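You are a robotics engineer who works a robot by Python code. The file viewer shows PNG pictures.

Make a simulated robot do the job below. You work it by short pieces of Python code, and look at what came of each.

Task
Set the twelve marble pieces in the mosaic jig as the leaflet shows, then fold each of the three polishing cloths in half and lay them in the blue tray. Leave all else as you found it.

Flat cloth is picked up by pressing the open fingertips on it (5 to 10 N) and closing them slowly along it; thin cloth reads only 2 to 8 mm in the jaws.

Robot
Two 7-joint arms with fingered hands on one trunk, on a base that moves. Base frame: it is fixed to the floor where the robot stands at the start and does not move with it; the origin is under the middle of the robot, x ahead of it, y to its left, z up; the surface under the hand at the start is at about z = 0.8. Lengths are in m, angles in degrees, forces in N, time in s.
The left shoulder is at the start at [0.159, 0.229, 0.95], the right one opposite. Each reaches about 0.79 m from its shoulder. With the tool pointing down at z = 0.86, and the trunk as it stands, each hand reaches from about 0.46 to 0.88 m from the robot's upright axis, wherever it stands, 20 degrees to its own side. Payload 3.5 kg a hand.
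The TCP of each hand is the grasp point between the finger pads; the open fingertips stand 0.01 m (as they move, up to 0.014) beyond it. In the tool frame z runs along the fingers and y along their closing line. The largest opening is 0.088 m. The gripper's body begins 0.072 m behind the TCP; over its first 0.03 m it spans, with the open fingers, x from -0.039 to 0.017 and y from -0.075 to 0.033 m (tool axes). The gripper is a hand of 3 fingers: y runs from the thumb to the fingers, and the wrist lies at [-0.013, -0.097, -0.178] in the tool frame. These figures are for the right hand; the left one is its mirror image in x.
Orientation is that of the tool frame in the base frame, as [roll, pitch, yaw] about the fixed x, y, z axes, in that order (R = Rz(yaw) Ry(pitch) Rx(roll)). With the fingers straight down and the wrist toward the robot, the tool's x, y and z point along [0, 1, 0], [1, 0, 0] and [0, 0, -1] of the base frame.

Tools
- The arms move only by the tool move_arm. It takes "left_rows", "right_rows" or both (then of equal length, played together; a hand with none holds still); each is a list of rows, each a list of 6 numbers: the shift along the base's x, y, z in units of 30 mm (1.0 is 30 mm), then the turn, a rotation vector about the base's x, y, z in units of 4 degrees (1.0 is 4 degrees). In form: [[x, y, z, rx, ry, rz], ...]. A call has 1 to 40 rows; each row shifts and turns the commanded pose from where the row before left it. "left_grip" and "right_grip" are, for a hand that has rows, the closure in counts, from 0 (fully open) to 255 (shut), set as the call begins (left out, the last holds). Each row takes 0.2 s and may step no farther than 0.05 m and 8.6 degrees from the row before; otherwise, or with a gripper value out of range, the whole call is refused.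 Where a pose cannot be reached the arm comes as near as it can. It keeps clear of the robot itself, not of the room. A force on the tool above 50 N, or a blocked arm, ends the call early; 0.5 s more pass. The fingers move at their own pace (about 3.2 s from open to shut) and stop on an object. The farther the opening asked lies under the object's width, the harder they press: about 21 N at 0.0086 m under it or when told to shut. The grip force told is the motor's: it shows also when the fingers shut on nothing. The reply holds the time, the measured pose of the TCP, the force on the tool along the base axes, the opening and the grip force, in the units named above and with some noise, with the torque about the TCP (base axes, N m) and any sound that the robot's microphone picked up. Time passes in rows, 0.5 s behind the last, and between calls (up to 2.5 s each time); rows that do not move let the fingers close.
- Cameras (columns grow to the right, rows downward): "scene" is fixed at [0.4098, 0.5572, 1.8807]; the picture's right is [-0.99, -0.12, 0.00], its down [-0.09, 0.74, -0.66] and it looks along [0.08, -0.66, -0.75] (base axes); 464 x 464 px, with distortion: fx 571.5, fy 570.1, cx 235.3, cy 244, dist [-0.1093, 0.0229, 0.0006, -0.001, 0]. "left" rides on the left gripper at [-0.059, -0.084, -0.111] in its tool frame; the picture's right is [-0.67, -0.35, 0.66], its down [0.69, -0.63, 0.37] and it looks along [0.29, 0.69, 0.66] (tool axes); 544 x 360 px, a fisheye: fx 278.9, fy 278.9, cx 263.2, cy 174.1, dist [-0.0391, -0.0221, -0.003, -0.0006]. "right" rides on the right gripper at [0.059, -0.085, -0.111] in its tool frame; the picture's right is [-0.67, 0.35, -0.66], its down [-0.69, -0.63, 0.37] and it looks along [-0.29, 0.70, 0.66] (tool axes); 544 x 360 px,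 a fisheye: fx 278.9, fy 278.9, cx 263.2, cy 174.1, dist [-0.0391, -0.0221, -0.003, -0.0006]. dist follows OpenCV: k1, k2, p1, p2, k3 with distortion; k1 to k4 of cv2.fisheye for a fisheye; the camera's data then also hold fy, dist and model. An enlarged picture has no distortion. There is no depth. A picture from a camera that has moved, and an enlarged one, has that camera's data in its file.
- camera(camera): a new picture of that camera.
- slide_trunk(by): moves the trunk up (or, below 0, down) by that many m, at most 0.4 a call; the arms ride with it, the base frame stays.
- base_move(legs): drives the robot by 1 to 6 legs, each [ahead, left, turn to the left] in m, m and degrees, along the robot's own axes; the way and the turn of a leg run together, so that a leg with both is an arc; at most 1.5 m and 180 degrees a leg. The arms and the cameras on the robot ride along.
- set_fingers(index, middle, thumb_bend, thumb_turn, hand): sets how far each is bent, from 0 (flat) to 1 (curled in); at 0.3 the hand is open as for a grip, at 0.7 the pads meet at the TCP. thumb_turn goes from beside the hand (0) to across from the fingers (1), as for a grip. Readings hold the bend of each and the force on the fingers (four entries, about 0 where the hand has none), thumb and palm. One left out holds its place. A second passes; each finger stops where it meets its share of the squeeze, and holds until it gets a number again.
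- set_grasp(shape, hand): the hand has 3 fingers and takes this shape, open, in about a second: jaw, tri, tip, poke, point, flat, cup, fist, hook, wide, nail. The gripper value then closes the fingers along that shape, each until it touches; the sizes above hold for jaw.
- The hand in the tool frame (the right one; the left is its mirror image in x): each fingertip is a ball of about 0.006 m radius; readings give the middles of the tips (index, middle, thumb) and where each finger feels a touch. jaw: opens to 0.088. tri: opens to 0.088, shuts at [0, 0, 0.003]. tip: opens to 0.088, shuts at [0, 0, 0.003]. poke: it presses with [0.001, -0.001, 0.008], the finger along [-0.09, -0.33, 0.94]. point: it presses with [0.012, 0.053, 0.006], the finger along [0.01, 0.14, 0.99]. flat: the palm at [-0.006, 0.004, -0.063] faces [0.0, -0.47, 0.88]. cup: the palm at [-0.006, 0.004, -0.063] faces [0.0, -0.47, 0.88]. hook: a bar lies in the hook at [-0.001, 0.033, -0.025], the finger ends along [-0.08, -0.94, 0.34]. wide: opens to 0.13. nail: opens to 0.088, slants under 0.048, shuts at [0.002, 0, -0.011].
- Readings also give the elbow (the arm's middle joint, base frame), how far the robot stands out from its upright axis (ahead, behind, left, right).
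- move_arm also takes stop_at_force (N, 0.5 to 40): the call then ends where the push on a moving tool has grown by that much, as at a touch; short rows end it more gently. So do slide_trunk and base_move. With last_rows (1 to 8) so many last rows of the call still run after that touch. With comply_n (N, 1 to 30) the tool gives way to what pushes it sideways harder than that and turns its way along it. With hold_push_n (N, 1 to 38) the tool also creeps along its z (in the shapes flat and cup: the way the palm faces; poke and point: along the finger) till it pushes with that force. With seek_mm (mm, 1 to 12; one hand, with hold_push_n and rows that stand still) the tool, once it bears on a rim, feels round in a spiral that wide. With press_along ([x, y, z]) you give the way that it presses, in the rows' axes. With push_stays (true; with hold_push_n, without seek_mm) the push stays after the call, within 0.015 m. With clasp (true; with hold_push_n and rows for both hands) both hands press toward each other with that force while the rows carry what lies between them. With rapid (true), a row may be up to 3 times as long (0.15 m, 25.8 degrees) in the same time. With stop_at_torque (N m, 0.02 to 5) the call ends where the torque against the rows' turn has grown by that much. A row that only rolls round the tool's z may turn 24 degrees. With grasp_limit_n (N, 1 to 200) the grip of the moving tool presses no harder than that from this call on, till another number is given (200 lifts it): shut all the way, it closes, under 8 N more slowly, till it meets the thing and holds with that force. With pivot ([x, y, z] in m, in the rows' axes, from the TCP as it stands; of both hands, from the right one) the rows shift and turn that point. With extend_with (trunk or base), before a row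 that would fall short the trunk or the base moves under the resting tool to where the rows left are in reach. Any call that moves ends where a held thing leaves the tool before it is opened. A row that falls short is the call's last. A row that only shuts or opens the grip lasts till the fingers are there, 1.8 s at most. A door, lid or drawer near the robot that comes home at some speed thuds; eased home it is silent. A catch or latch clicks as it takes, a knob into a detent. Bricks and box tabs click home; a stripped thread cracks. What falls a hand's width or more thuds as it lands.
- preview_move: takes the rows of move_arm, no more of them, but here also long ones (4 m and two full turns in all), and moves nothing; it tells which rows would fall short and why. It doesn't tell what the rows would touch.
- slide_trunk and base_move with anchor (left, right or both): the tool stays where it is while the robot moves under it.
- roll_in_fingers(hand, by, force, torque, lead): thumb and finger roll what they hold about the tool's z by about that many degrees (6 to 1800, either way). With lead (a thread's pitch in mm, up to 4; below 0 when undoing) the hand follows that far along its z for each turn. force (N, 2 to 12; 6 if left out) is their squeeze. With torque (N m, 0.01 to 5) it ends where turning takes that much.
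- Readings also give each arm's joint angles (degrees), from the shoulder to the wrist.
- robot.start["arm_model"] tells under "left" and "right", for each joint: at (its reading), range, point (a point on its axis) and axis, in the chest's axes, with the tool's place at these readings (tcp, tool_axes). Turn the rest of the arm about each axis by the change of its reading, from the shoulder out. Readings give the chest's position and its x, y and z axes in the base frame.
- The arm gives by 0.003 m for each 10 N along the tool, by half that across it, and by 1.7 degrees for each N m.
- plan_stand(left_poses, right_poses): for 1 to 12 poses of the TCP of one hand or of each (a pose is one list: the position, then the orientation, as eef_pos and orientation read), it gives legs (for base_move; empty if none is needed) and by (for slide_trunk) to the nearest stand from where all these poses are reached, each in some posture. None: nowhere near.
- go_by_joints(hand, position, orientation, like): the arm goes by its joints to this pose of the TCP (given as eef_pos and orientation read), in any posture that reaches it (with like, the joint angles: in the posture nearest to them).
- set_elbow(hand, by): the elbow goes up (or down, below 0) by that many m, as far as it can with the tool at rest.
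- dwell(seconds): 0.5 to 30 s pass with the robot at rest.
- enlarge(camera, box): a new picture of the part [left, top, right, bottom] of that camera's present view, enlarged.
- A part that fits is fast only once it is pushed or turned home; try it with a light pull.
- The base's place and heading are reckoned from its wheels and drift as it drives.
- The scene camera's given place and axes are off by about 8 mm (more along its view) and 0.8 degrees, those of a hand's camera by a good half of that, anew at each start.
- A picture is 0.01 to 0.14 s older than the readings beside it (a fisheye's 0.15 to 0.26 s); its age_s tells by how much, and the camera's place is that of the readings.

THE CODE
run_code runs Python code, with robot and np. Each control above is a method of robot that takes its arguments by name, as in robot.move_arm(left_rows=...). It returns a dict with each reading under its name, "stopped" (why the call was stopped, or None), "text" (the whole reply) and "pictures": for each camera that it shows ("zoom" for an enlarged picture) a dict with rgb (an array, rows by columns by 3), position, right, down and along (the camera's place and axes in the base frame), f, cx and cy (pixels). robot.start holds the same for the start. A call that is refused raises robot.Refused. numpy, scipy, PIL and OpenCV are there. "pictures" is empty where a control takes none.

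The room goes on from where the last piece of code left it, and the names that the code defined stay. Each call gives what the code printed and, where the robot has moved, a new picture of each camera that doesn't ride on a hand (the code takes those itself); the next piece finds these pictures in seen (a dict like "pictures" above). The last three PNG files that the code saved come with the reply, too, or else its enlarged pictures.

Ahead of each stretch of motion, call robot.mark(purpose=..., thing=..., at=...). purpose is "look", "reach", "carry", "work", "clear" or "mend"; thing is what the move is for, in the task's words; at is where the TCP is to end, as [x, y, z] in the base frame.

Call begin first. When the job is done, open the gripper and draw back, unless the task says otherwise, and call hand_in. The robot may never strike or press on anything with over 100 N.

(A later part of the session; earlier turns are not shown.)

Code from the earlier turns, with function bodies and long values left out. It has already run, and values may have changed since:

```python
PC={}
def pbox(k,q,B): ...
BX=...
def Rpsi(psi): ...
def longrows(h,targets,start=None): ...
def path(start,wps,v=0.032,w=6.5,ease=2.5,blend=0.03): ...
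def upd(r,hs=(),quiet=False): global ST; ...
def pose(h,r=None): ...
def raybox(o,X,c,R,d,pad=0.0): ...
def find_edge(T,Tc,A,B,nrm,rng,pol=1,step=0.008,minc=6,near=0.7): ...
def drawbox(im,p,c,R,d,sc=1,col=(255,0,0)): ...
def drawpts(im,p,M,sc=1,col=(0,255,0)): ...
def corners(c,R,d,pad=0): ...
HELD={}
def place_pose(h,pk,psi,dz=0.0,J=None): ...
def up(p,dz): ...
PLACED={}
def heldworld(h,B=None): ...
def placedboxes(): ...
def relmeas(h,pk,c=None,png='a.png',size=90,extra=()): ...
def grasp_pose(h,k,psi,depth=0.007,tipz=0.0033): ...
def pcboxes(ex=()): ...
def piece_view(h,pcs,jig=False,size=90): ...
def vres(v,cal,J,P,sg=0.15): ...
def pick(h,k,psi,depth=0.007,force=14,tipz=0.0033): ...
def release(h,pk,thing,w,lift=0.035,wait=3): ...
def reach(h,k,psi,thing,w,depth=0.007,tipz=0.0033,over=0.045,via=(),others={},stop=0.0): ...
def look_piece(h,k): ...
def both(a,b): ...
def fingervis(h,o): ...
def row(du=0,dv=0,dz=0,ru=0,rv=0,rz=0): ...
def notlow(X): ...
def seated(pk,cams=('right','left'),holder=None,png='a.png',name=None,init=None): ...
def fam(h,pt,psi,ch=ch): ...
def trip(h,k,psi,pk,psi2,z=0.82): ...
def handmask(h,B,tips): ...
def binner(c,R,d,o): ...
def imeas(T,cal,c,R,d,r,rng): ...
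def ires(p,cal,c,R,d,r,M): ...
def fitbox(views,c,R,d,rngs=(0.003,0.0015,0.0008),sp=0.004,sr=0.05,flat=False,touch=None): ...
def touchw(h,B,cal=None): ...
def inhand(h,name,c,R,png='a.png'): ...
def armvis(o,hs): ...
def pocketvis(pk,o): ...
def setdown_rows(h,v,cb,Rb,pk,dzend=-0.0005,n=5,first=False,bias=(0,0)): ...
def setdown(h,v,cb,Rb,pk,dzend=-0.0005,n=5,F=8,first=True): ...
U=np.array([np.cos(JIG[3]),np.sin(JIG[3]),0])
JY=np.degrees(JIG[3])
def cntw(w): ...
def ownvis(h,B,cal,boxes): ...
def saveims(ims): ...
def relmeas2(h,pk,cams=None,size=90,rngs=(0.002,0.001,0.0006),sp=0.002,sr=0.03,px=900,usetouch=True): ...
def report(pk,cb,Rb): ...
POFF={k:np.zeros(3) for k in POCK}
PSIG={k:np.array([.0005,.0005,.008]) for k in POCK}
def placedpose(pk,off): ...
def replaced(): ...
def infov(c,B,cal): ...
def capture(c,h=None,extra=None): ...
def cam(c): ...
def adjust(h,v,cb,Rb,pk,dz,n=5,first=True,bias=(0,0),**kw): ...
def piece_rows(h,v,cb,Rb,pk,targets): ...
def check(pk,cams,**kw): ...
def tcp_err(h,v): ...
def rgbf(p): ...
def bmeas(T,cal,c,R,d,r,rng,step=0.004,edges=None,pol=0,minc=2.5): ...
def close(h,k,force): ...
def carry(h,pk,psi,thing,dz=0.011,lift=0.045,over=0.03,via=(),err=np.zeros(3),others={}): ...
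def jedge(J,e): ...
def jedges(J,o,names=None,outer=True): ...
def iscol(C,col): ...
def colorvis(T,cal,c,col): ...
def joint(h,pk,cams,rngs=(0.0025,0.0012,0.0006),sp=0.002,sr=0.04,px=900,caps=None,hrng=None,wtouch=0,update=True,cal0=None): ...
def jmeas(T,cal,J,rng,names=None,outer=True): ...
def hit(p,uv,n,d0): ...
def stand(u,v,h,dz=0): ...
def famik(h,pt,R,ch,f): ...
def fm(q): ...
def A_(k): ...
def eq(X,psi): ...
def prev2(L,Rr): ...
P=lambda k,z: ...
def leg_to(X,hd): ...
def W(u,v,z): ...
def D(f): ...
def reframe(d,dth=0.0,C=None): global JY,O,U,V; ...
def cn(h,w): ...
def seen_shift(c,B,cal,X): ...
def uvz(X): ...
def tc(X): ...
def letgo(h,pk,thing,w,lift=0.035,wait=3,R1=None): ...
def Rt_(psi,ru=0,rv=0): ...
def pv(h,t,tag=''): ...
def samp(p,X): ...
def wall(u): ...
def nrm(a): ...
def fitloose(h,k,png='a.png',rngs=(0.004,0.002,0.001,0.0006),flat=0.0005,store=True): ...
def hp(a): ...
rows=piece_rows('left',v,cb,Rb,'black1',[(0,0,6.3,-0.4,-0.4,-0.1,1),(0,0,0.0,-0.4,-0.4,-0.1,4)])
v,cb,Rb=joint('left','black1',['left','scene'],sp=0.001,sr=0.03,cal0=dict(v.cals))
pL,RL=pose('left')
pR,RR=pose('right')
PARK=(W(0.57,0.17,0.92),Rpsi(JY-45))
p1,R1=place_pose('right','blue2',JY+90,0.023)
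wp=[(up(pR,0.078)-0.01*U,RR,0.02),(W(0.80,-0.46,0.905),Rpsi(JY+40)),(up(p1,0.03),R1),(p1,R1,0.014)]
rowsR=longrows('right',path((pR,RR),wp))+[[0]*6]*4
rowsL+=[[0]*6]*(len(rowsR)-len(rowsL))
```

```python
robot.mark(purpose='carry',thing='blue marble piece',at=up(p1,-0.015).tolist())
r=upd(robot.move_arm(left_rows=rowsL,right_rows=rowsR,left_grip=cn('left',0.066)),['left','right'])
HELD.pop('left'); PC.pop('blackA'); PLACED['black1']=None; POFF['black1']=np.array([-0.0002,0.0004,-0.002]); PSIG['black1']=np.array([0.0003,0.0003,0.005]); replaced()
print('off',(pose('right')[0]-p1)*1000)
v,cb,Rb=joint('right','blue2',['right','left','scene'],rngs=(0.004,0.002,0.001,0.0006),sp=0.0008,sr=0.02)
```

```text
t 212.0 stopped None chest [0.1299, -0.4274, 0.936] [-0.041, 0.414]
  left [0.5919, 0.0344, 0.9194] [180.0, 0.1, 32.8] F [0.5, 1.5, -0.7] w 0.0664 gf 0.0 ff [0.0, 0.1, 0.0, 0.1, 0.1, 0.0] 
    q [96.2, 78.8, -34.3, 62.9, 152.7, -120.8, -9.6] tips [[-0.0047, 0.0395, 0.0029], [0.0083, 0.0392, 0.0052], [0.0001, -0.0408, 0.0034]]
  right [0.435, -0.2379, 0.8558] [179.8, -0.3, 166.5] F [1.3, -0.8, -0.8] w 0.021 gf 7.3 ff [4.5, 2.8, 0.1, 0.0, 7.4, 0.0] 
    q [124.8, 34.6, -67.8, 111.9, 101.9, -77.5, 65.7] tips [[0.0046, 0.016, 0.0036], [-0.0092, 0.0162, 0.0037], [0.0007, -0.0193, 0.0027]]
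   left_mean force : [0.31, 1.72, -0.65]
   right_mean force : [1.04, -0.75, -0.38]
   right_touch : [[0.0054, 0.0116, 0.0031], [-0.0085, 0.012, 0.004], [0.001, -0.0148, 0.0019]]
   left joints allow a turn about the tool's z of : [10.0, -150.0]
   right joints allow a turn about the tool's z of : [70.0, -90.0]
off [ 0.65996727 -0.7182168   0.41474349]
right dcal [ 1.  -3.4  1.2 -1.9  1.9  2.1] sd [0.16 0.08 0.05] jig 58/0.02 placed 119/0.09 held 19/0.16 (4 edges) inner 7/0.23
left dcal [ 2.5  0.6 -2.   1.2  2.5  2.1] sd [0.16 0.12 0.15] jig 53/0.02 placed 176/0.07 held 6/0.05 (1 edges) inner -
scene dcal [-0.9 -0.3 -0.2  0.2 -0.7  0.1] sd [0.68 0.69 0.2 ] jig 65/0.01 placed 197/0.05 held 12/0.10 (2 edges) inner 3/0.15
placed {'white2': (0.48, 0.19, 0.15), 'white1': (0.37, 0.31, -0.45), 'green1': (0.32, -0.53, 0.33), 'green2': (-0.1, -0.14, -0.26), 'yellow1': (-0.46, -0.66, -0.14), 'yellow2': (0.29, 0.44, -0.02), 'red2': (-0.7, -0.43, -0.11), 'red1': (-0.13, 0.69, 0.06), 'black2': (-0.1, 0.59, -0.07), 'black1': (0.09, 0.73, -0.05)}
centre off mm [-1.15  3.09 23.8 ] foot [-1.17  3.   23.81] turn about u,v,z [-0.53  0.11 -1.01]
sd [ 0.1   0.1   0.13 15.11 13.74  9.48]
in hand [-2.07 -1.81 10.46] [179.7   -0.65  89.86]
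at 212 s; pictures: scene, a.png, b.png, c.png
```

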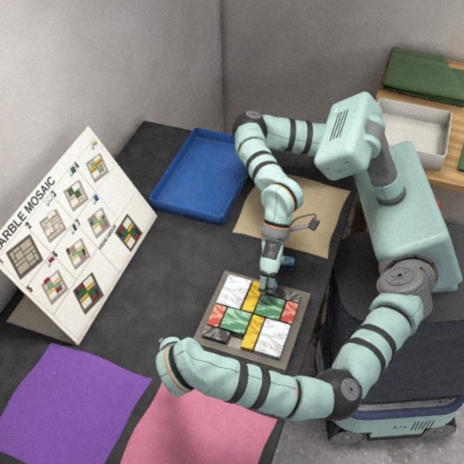

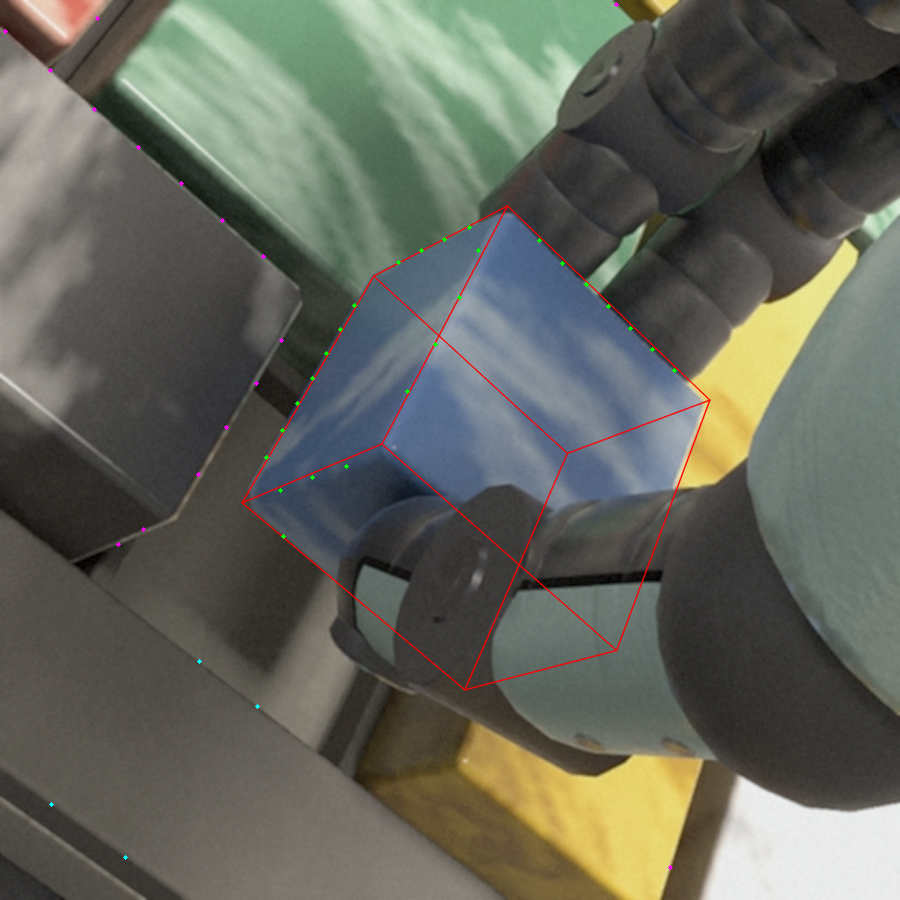

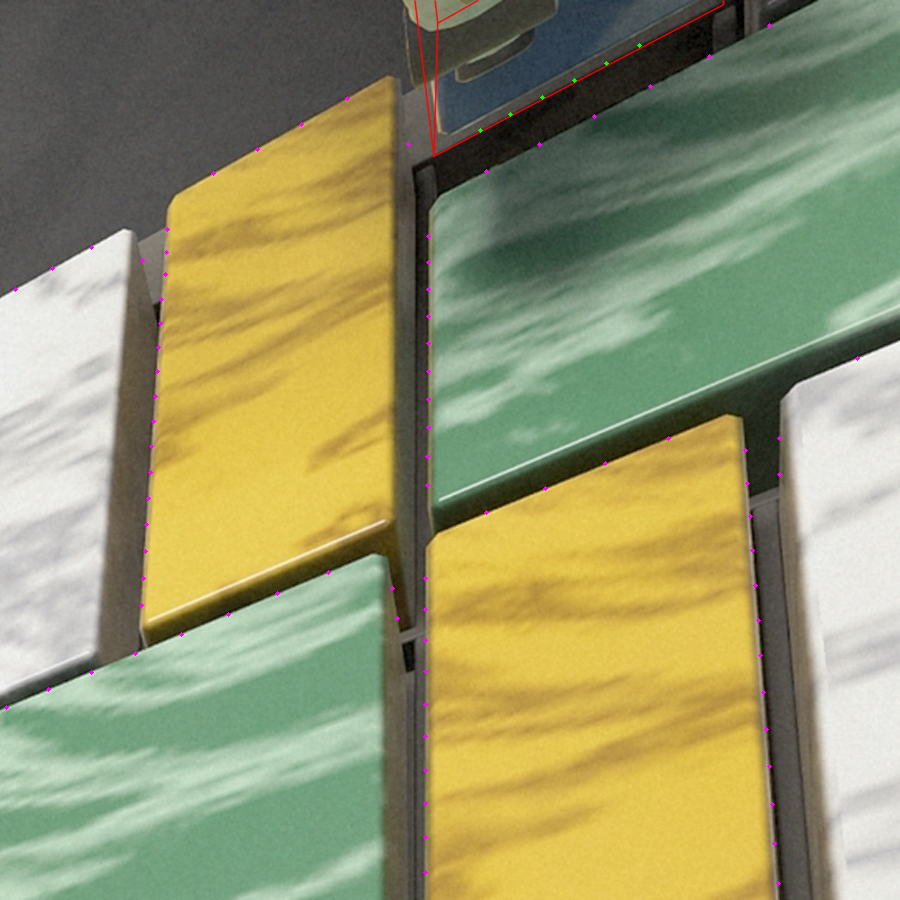

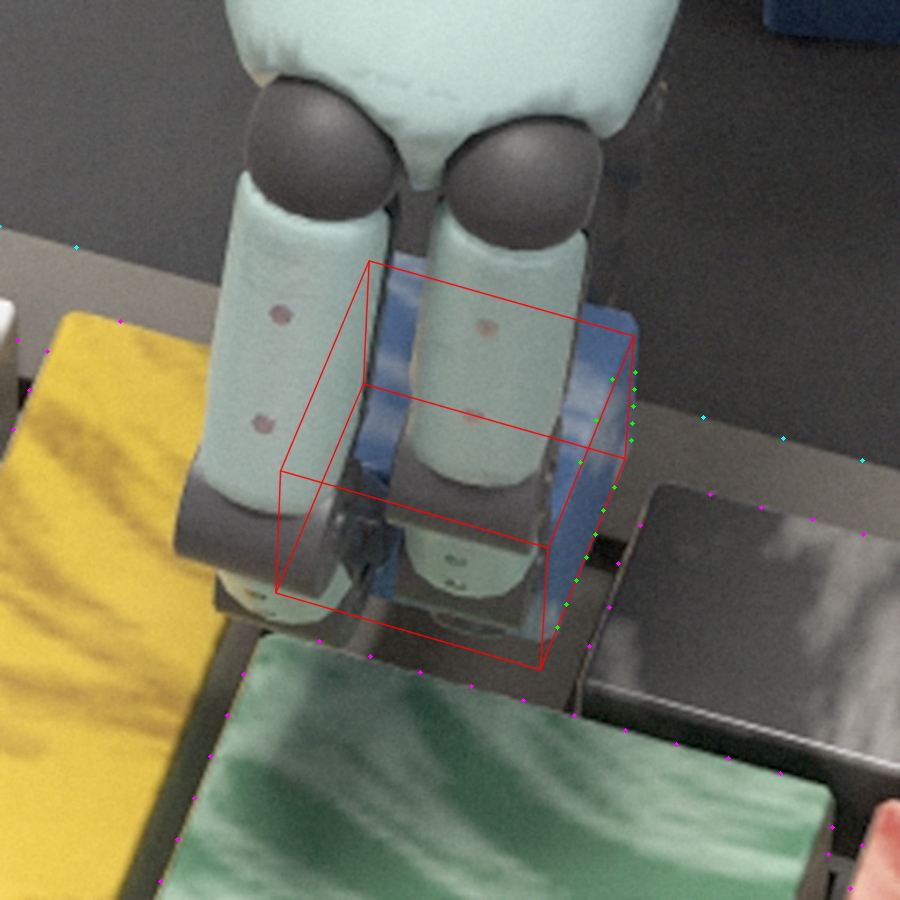

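```python
nm,ch,Rh=HELD['right']; HELD['right']=(nm,np.array([-0.0013,-0.0029,0.0089]),Rh)
v,cb,Rb=joint('right','blue2',['right','left','scene'],rngs=(0.001,0.0008,0.0006),sp=0.001,sr=0.02,cal0=dict(v.cals),hrng=0.001)
```

```text
Traceback (most recent call last):
  File "code121", line 2, in <module>
    v,cb,Rb=joint('right','blue2',['right','left','scene'],rngs=(0.001,0.0008,0.0006),sp=0.001,sr=0.02,cal0=dict(v.cals),hrng=0.001)
            ~~~~~^^^^^^^^^^^^^^^^^^^^^^^^^^^^^^^^^^^^^^^^^^^^^^^^^^^^^^^^^^^^^^^^^^^^^^^^^^^^^^^^^^^^^^^^^^^^^^^^^^^^^^^^^^^^^^^^^^^
TypeError: 'float' object is not subscriptable
at 212 s; pictures: 2480_zoom.png, 2481_zoom.png, 2482_zoom.png
```

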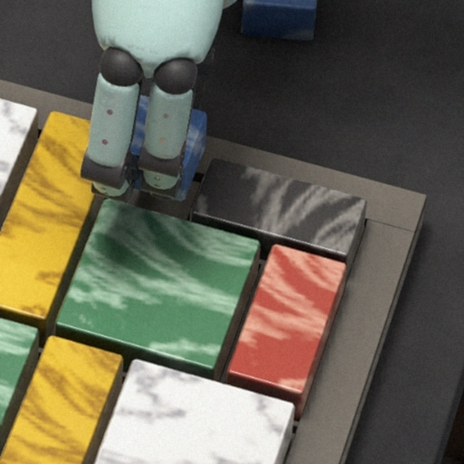

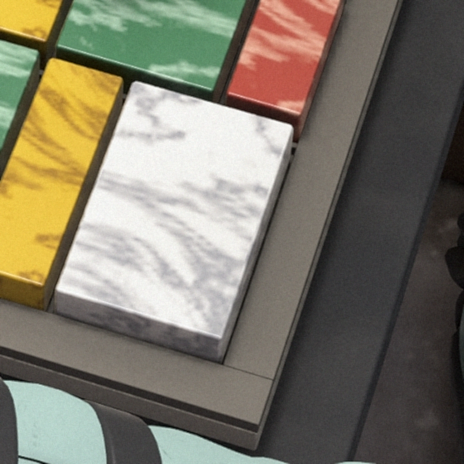

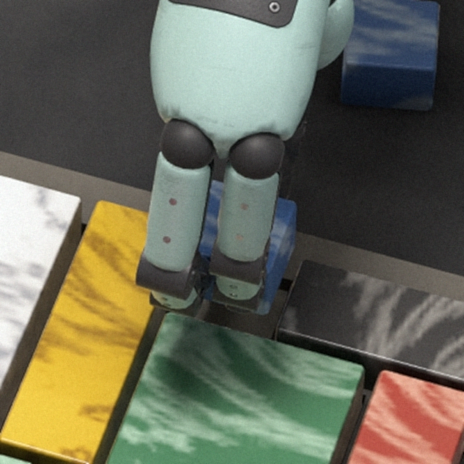

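```python
v,cb,Rb=joint('right','blue2',['right','left','scene'],rngs=(0.001,0.0008,0.0006),sp=0.001,sr=0.02,cal0=dict(v.cals))
```

```text
right dcal [ 0.9 -3.4  1.2 -1.9  1.7  2.1] sd [0.16 0.08 0.05] jig 58/0.02 placed 118/0.08 held 19/0.36 (4 edges) inner 7/0.26
left dcal [ 2.5  0.6 -2.1  1.3  2.5  2. ] sd [0.16 0.12 0.16] jig 53/0.01 placed 175/0.05 held 7/0.04 (1 edges) inner -
scene dcal [-1.  -0.2 -0.3  0.1 -0.7  0.2] sd [0.67 0.68 0.19] jig 65/0.01 placed 197/0.04 held 11/0.05 (2 edges) inner 4/0.16
placed {'white2': (0.47, 0.17, 0.17), 'white1': (0.38, 0.3, -0.47), 'green1': (0.33, -0.48, 0.32), 'green2': (-0.1, -0.15, -0.28), 'yellow1': (-0.5, -0.68, -0.16), 'yellow2': (0.27, 0.44, -0.02), 'red2': (-0.68, -0.49, -0.11), 'red1': (-0.08, 0.72, 0.02), 'black2': (-0.07, 0.54, -0.08), 'black1': (0.13, 0.76, -0.03)}
centre off mm [-1.36  2.24 24.82] foot [-1.33  2.1  24.82] turn about u,v,z [-0.81 -0.17 -1.13]
sd [ 0.09  0.11  0.12 12.56 12.74  9.41]
in hand [-1.88 -2.67  9.43] [179.42  -0.93  89.99]
at 212 s; pictures: a.png, b.png, c.png
```

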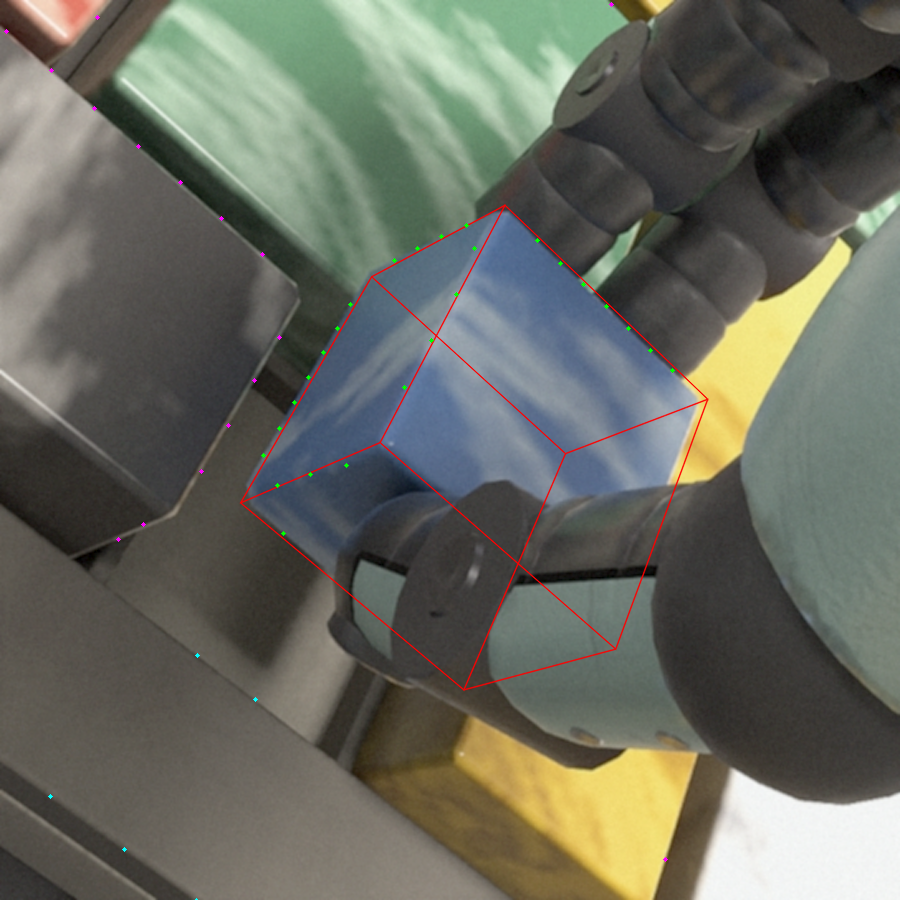

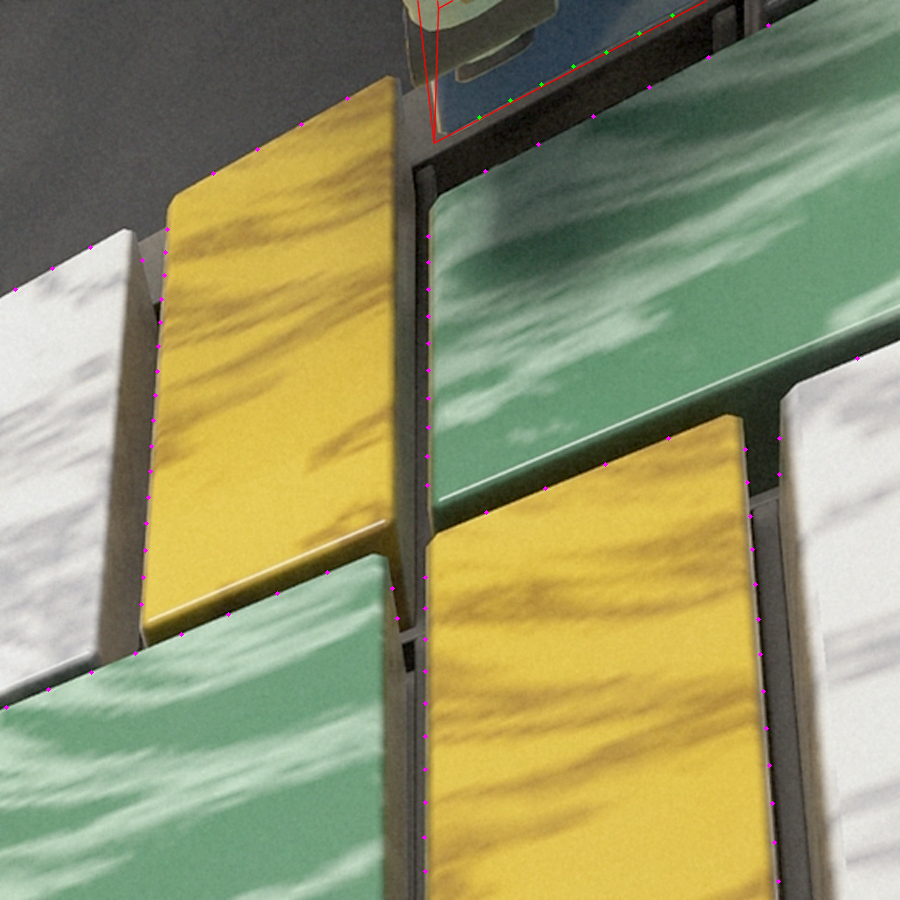

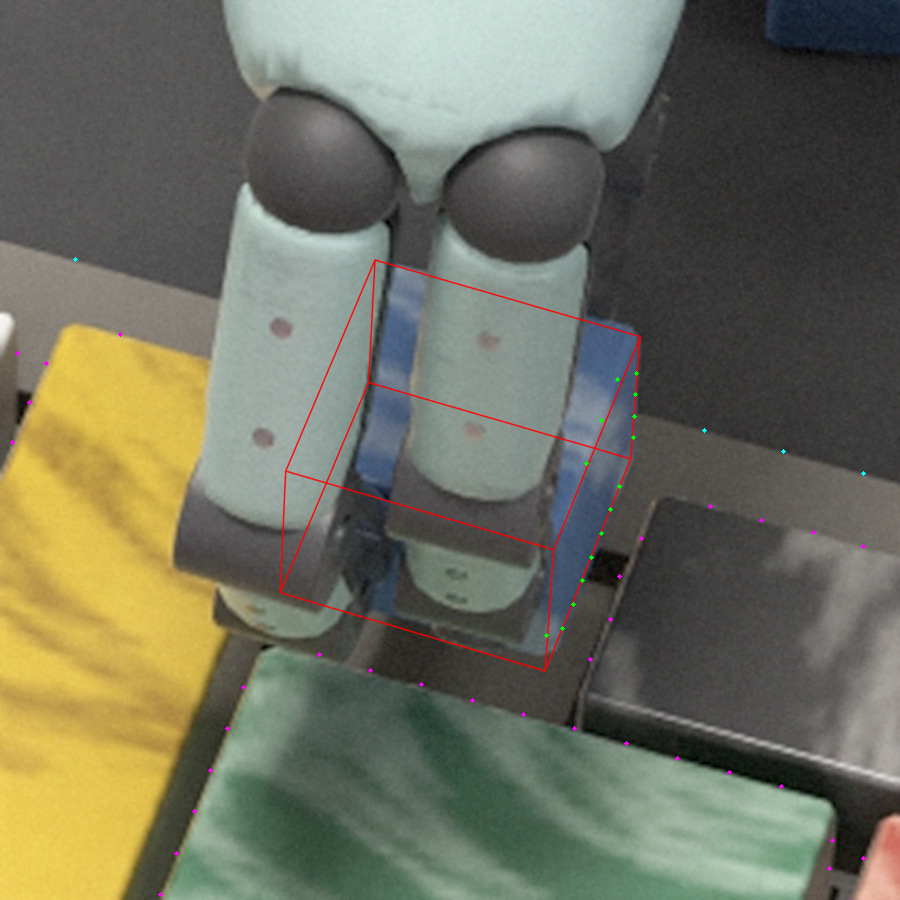

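```python
rows=piece_rows('right',v,cb,Rb,'blue2',[(0,0.2,22.0,4,0,0,2),(0,0.2,11.2,16,0,0,5)])
t=robot.preview_move(right_rows=rows+[row(dz=-5)])['text']; print(t)
if 'fall short' not in t:
    r=upd(robot.move_arm(right_rows=rows+[[0]*6]*4),['right'])
    v,cb,Rb=joint('right','blue2',['right','left','scene'],rngs=(0.002,0.001,0.0006),sp=0.0008,sr=0.03,cal0=dict(v.cals))
```

```text
step mm [ 1.32 -3.58 -2.65] turn [4.81 0.12 1.14]
step mm [-1.000e-02 -4.100e+00 -1.099e+01] turn [12.   -0.04  0.  ]
every row is in reach
right fingertips at the last pose, as now bent (base frame): [[0.433, -0.229, 0.839], [0.447, -0.231, 0.838], [0.43, -0.262, 0.829]]
t 214.3 stopped None chest [0.1299, -0.4275, 0.936] [-0.041, 0.414]
  right [0.4352, -0.2457, 0.8428] [163.3, -0.3, 167.9] F [0.6, -1.0, -1.1] w 0.021 gf 7.1 ff [4.5, 2.7, 0.0, 0.0, 7.3, 0.1] 
    q [111.7, 39.9, -63.9, 125.3, 76.6, -68.8, 70.0] tips [[0.0046, 0.016, 0.0036], [-0.0092, 0.0162, 0.0037], [0.0007, -0.0193, 0.0027]]
   left_mean force : [0.64, 1.54, -1.01]
   right_mean force : [0.54, -1.01, -1.11]
   right_touch : [[0.0048, 0.0119, 0.0029], [-0.0086, 0.0115, 0.0036], [0.0014, -0.015, 0.0026]]
   right joints allow a turn about the tool's z of : [70.0, -120.0]
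right dcal [ 0.6 -1.9  0.7 -3.1  1.4  1.1] sd [0.13 0.07 0.05] jig 54/0.02 placed 118/0.07 held 17/0.04 (4 edges) inner 7/0.18
left dcal [ 2.3  0.1 -2.   1.9  2.7  1.9] sd [0.16 0.12 0.16] jig 53/0.02 placed 174/0.05 held 3/0.04 (2 edges) inner -
scene dcal [-1.2 -0.1 -0.3  0.  -0.9  0.3] sd [0.67 0.68 0.19] jig 67/0.01 placed 199/0.04 held 17/0.04 (4 edges) inner 3/0.23
placed {'white2': (0.45, 0.18, 0.18), 'white1': (0.37, 0.33, -0.47), 'green1': (0.32, -0.46, 0.31), 'green2': (-0.12, -0.08, -0.29), 'yellow1': (-0.5, -0.65, -0.16), 'yellow2': (0.26, 0.45, -0.02), 'red2': (-0.69, -0.5, -0.1), 'red1': (-0.08, 0.75, -0.02), 'black2': (-0.08, 0.52, -0.09), 'black1': (0.16, 0.78, -0.01)}
centre off mm [ 0.78 -4.03 11.46] foot [ 0.58 -1.17 11.88] turn about u,v,z [16.67  0.95  1.27]
sd [ 0.08  0.08  0.09  9.38 12.48  7.16]
in hand [-1.67 -2.69  9.5 ] [-1.7926e+02 -4.0000e-02  8.8990e+01]
at 214 s; pictures: scene, a.png, b.png, c.png
```

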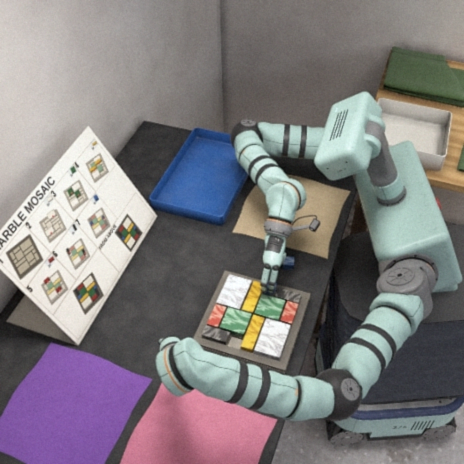

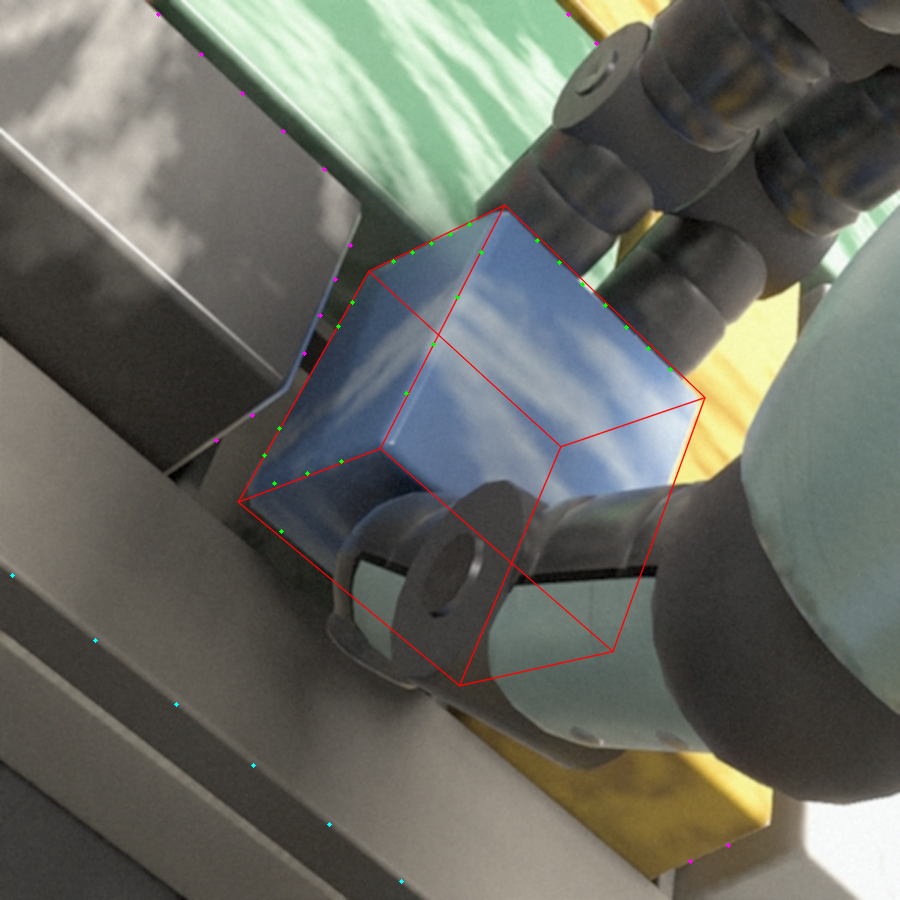

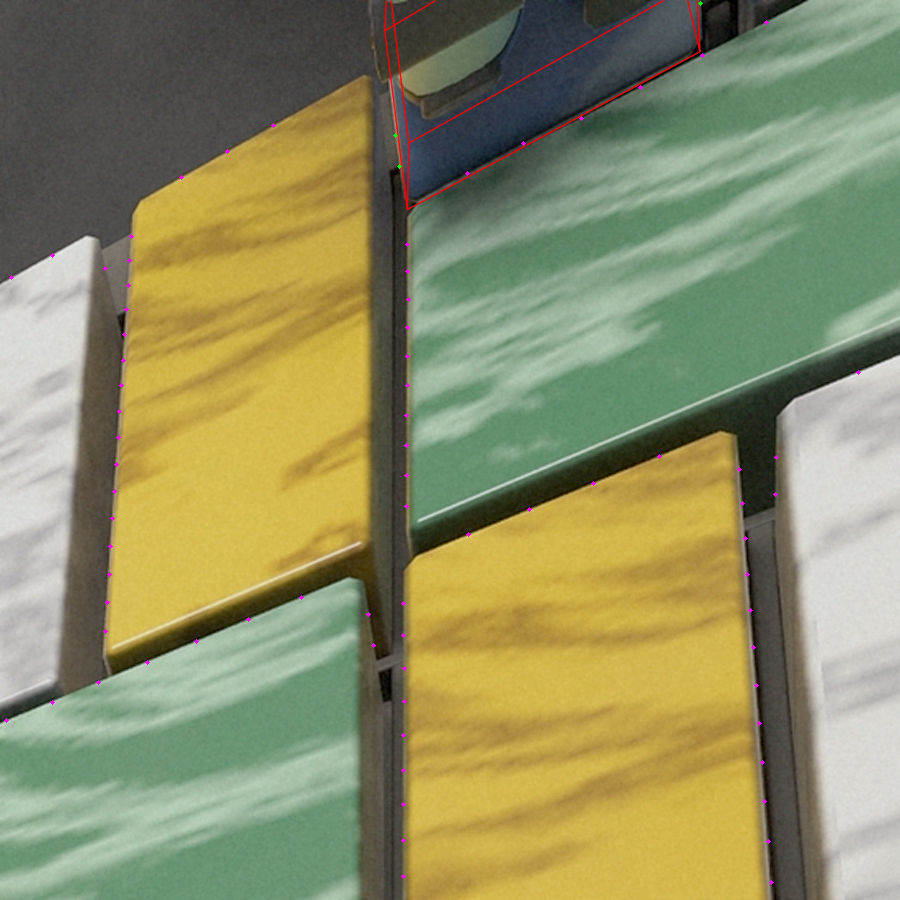

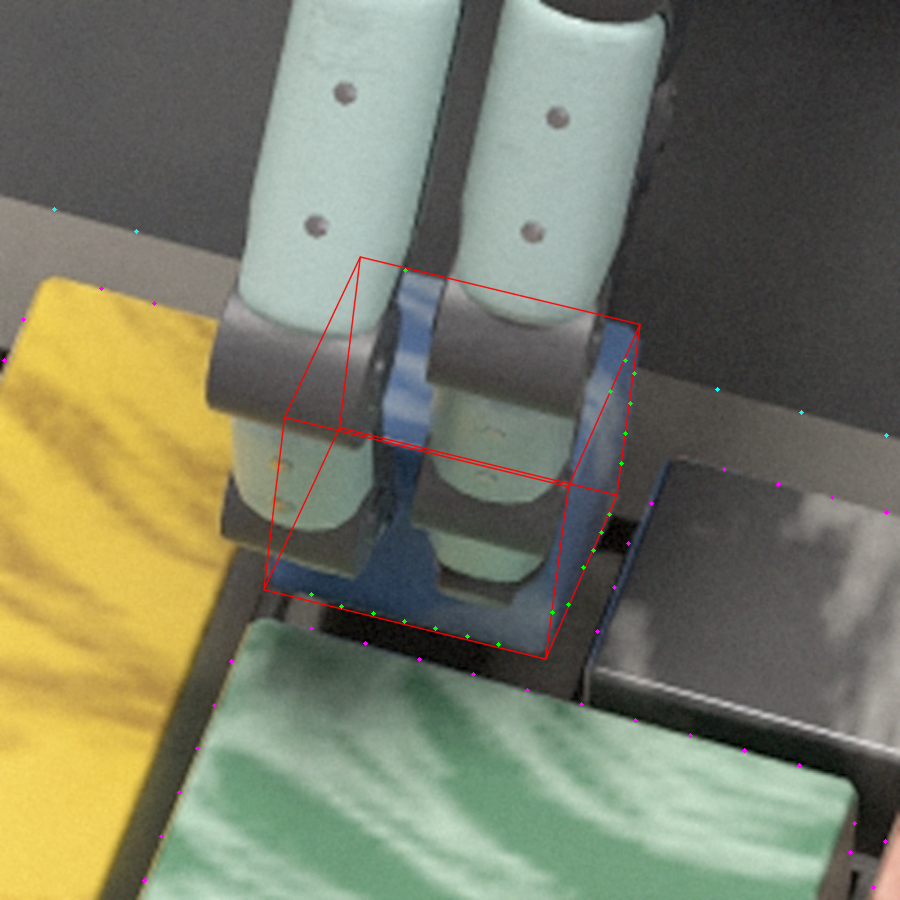

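```python
rows=piece_rows('right',v,cb,Rb,'blue2',[(0,0.2,10.8,16,0.3,0.2,2),(0,0.2,10.8,16,0.3,0.2,1),(0,0.0,6.7,16,0.3,0.2,3)])
r=upd(robot.move_arm(right_rows=rows+[[0]*6]*3,stop_at_force=7),['right'])
v,cb,Rb=joint('right','blue2',['right','left','scene'],rngs=(0.0015,0.001,0.0006),sp=0.0006,sr=0.02,cal0=dict(v.cals))
```

```text
step mm [-0.8   1.63 -1.06] turn [-0.67 -0.5  -1.15]
step mm [0. 0. 0.] turn [0. 0. 0.]
step mm [-0.  -0.2 -4.1] turn [0. 0. 0.]
t 216.3 stopped None chest [0.1298, -0.4274, 0.936] [-0.041, 0.414]
  right [0.4349, -0.244, 0.8377] [163.7, 0.3, 166.8] F [0.6, -0.9, -1.7] w 0.021 gf 6.6 ff [4.3, 2.7, 0.0, 0.1, 7.3, 0.0] 
    q [111.9, 39.1, -64.8, 125.4, 75.5, -70.3, 72.1] tips [[0.0046, 0.016, 0.0036], [-0.0092, 0.0162, 0.0037], [0.0007, -0.0193, 0.0027]]
   left_mean force : [0.62, 1.59, -1.02]
   right_mean force : [0.52, -0.94, -1.67]
   right_touch : [[0.0051, 0.0111, 0.0031], [-0.0096, 0.0104, 0.0046], [0.0006, -0.0147, 0.0032]]
   right joints allow a turn about the tool's z of : [70.0, -130.0]
right dcal [ 0.5 -1.7  0.6 -2.8  1.4  0.8] sd [0.14 0.06 0.06] jig 53/0.01 placed 119/0.07 held 11/0.03 (3 edges) inner 7/0.19
left dcal [ 2.2  0.1 -2.   2.   2.6  2. ] sd [0.16 0.12 0.16] jig 52/0.02 placed 172/0.06 held - (0 edges) inner -
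scene dcal [-1.3  0.1 -0.4 -0.1 -0.9  0.3] sd [0.67 0.68 0.2 ] jig 67/0.01 placed 194/0.04 held 10/0.03 (3 edges) inner 3/0.19
placed {'white2': (0.45, 0.19, 0.19), 'white1': (0.36, 0.34, -0.46), 'green1': (0.3, -0.43, 0.28), 'green2': (-0.11, -0.06, -0.3), 'yellow1': (-0.5, -0.63, -0.16), 'yellow2': (0.24, 0.47, -0.01), 'red2': (-0.72, -0.49, -0.11), 'red1': (-0.07, 0.78, -0.06), 'black2': (-0.08, 0.53, -0.1), 'black1': (0.17, 0.8, -0.01)}
centre off mm [ 0.37 -2.55  6.24] foot [0.35 0.26 6.65] turn about u,v,z [16.35  0.08  0.13]
sd [ 0.09  0.09  0.18 15.19 12.77  9.38]
in hand [-1.62 -2.63  9.57] [-1.7945e+02  7.0000e-02  8.9180e+01]
at 216 s; pictures: scene, a.png, b.png, c.png
```

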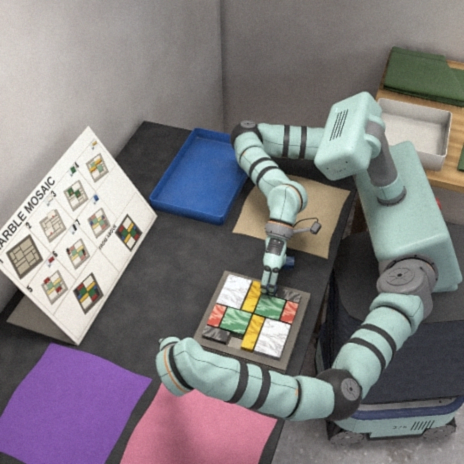

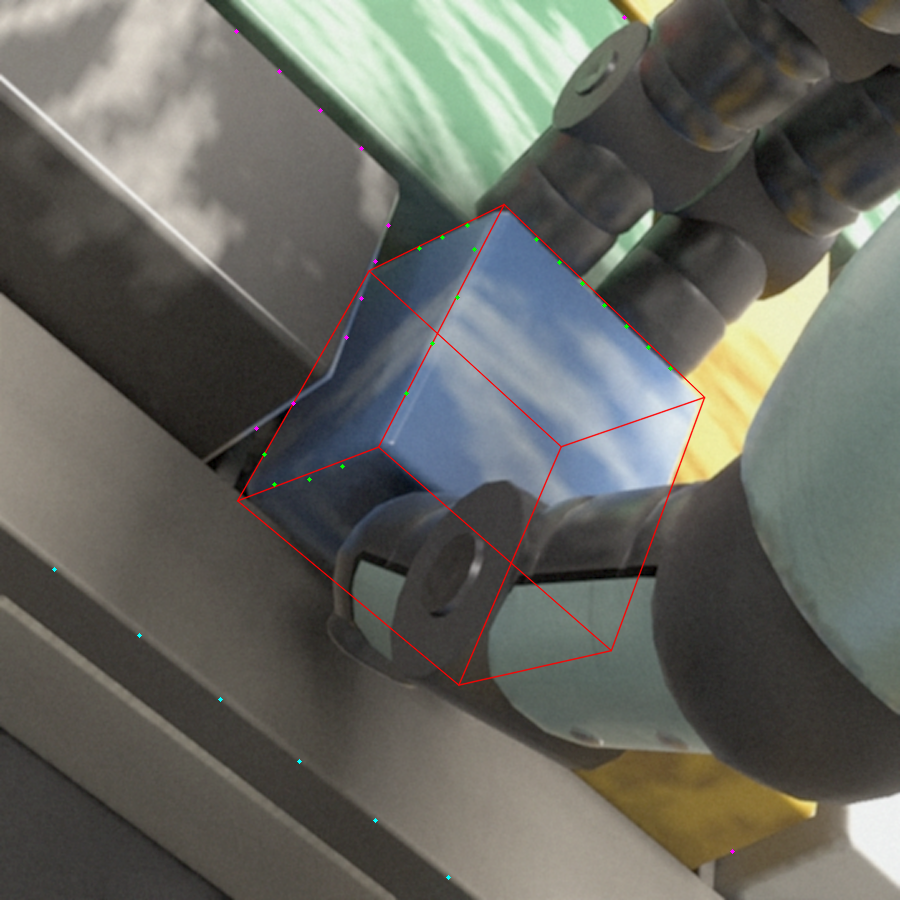

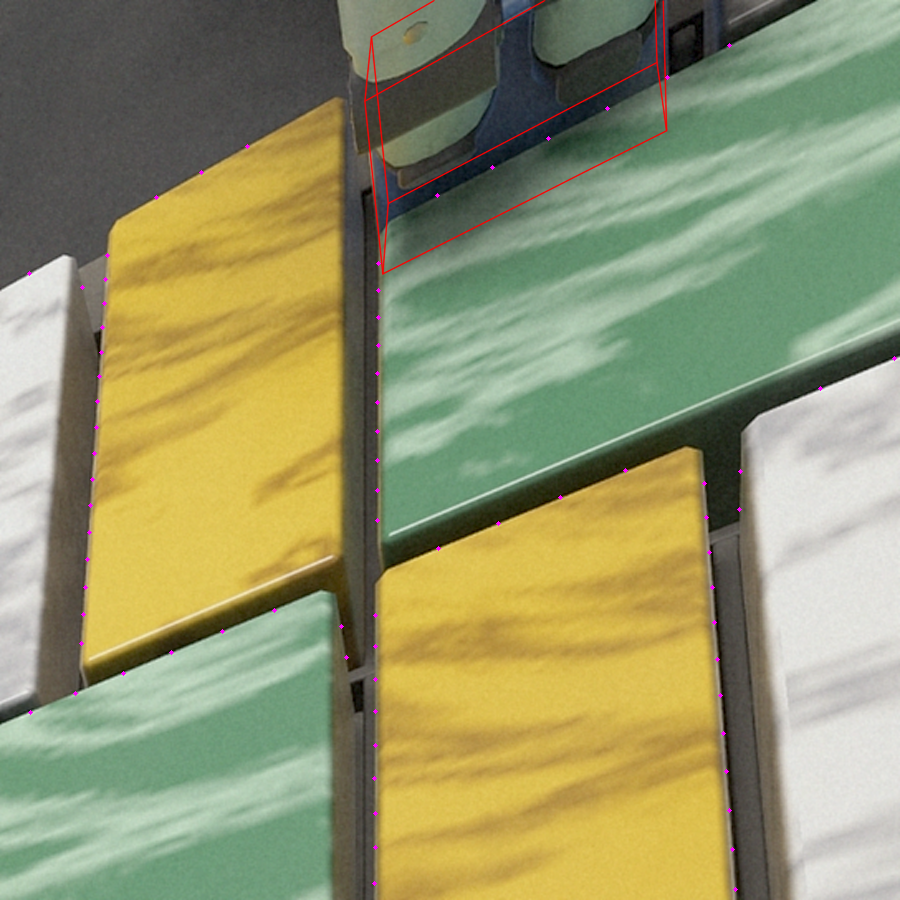

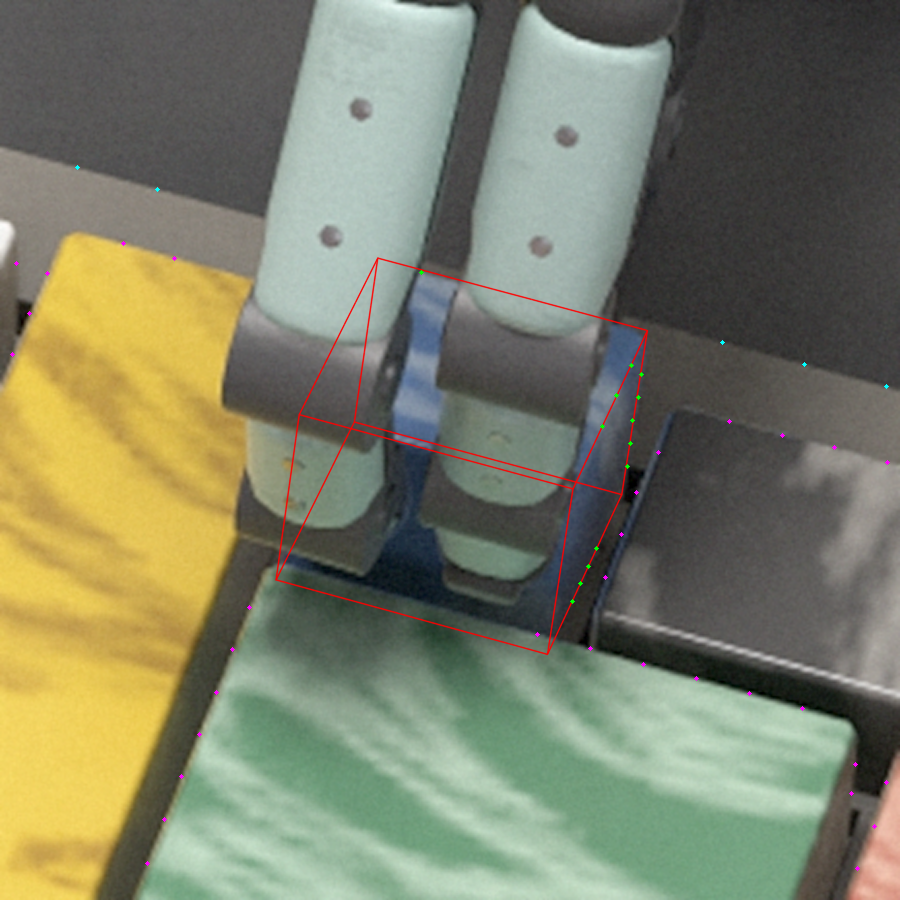

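```python
r=upd(robot.move_arm(right_rows=[row(-0.35,-0.85,-0.6)]+[[0]*6]*2),['right'])
v,cb,Rb=joint('right','blue2',['right','scene'],rngs=(0.0015,0.001,0.0006),sp=0.0006,sr=0.02,cal0=dict(v.cals))
```

```text
t 217.0 stopped None chest [0.1298, -0.4274, 0.936] [-0.041, 0.414]
  right [0.4341, -0.2442, 0.8369] [163.7, 0.3, 166.8] F [0.5, -0.9, -2.0] w 0.021 gf 6.9 ff [4.3, 2.8, 0.1, 0.1, 7.4, 0.0] 
    q [111.8, 39.0, -64.8, 125.5, 75.3, -70.4, 72.3] tips [[0.0046, 0.016, 0.0036], [-0.0092, 0.0162, 0.0037], [0.0007, -0.0193, 0.0027]]
   left_mean force : [0.63, 1.58, -1.02]
   right_mean force : [0.4, -0.95, -1.87]
   right_touch : [[0.0046, 0.0123, 0.003], [-0.0089, 0.0117, 0.0037], [0.0008, -0.0152, 0.0032]]
   right joints allow a turn about the tool's z of : [70.0, -130.0]
right dcal [ 0.4 -1.9  0.5 -2.6  1.2  1.1] sd [0.14 0.06 0.06] jig 53/0.01 placed 118/0.07 held 9/0.02 (2 edges) inner 6/0.06
scene dcal [-1.3 -0.3 -0.3  0.2 -0.9  0.5] sd [0.69 0.7  0.2 ] jig 67/0.01 placed 195/0.05 held 3/0.01 (2 edges) inner 2/0.19
placed {'white2': (0.45, 0.16, 0.19), 'white1': (0.39, 0.37, -0.45), 'green1': (0.31, -0.45, 0.25), 'green2': (-0.18, -0.03, -0.33), 'yellow1': (-0.54, -0.58, -0.13), 'yellow2': (0.2, 0.48, 0.08), 'red2': (-0.74, -0.48, -0.11), 'red1': (-0.08, 0.76, -0.06), 'black2': (-0.1, 0.54, -0.1), 'black1': (0.14, 0.74, 0.01)}
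centre off mm [-0.52 -2.92  5.49] foot [-0.53 -0.08  5.9 ] turn about u,v,z [16.46  0.08 -0.2 ]
sd [ 0.11  0.11  0.23 17.5  16.63 11.45]
in hand [-1.54 -2.65  9.55] [-179.49    0.18   89.5 ]
at 217 s; pictures: scene, a.png, b.png
```

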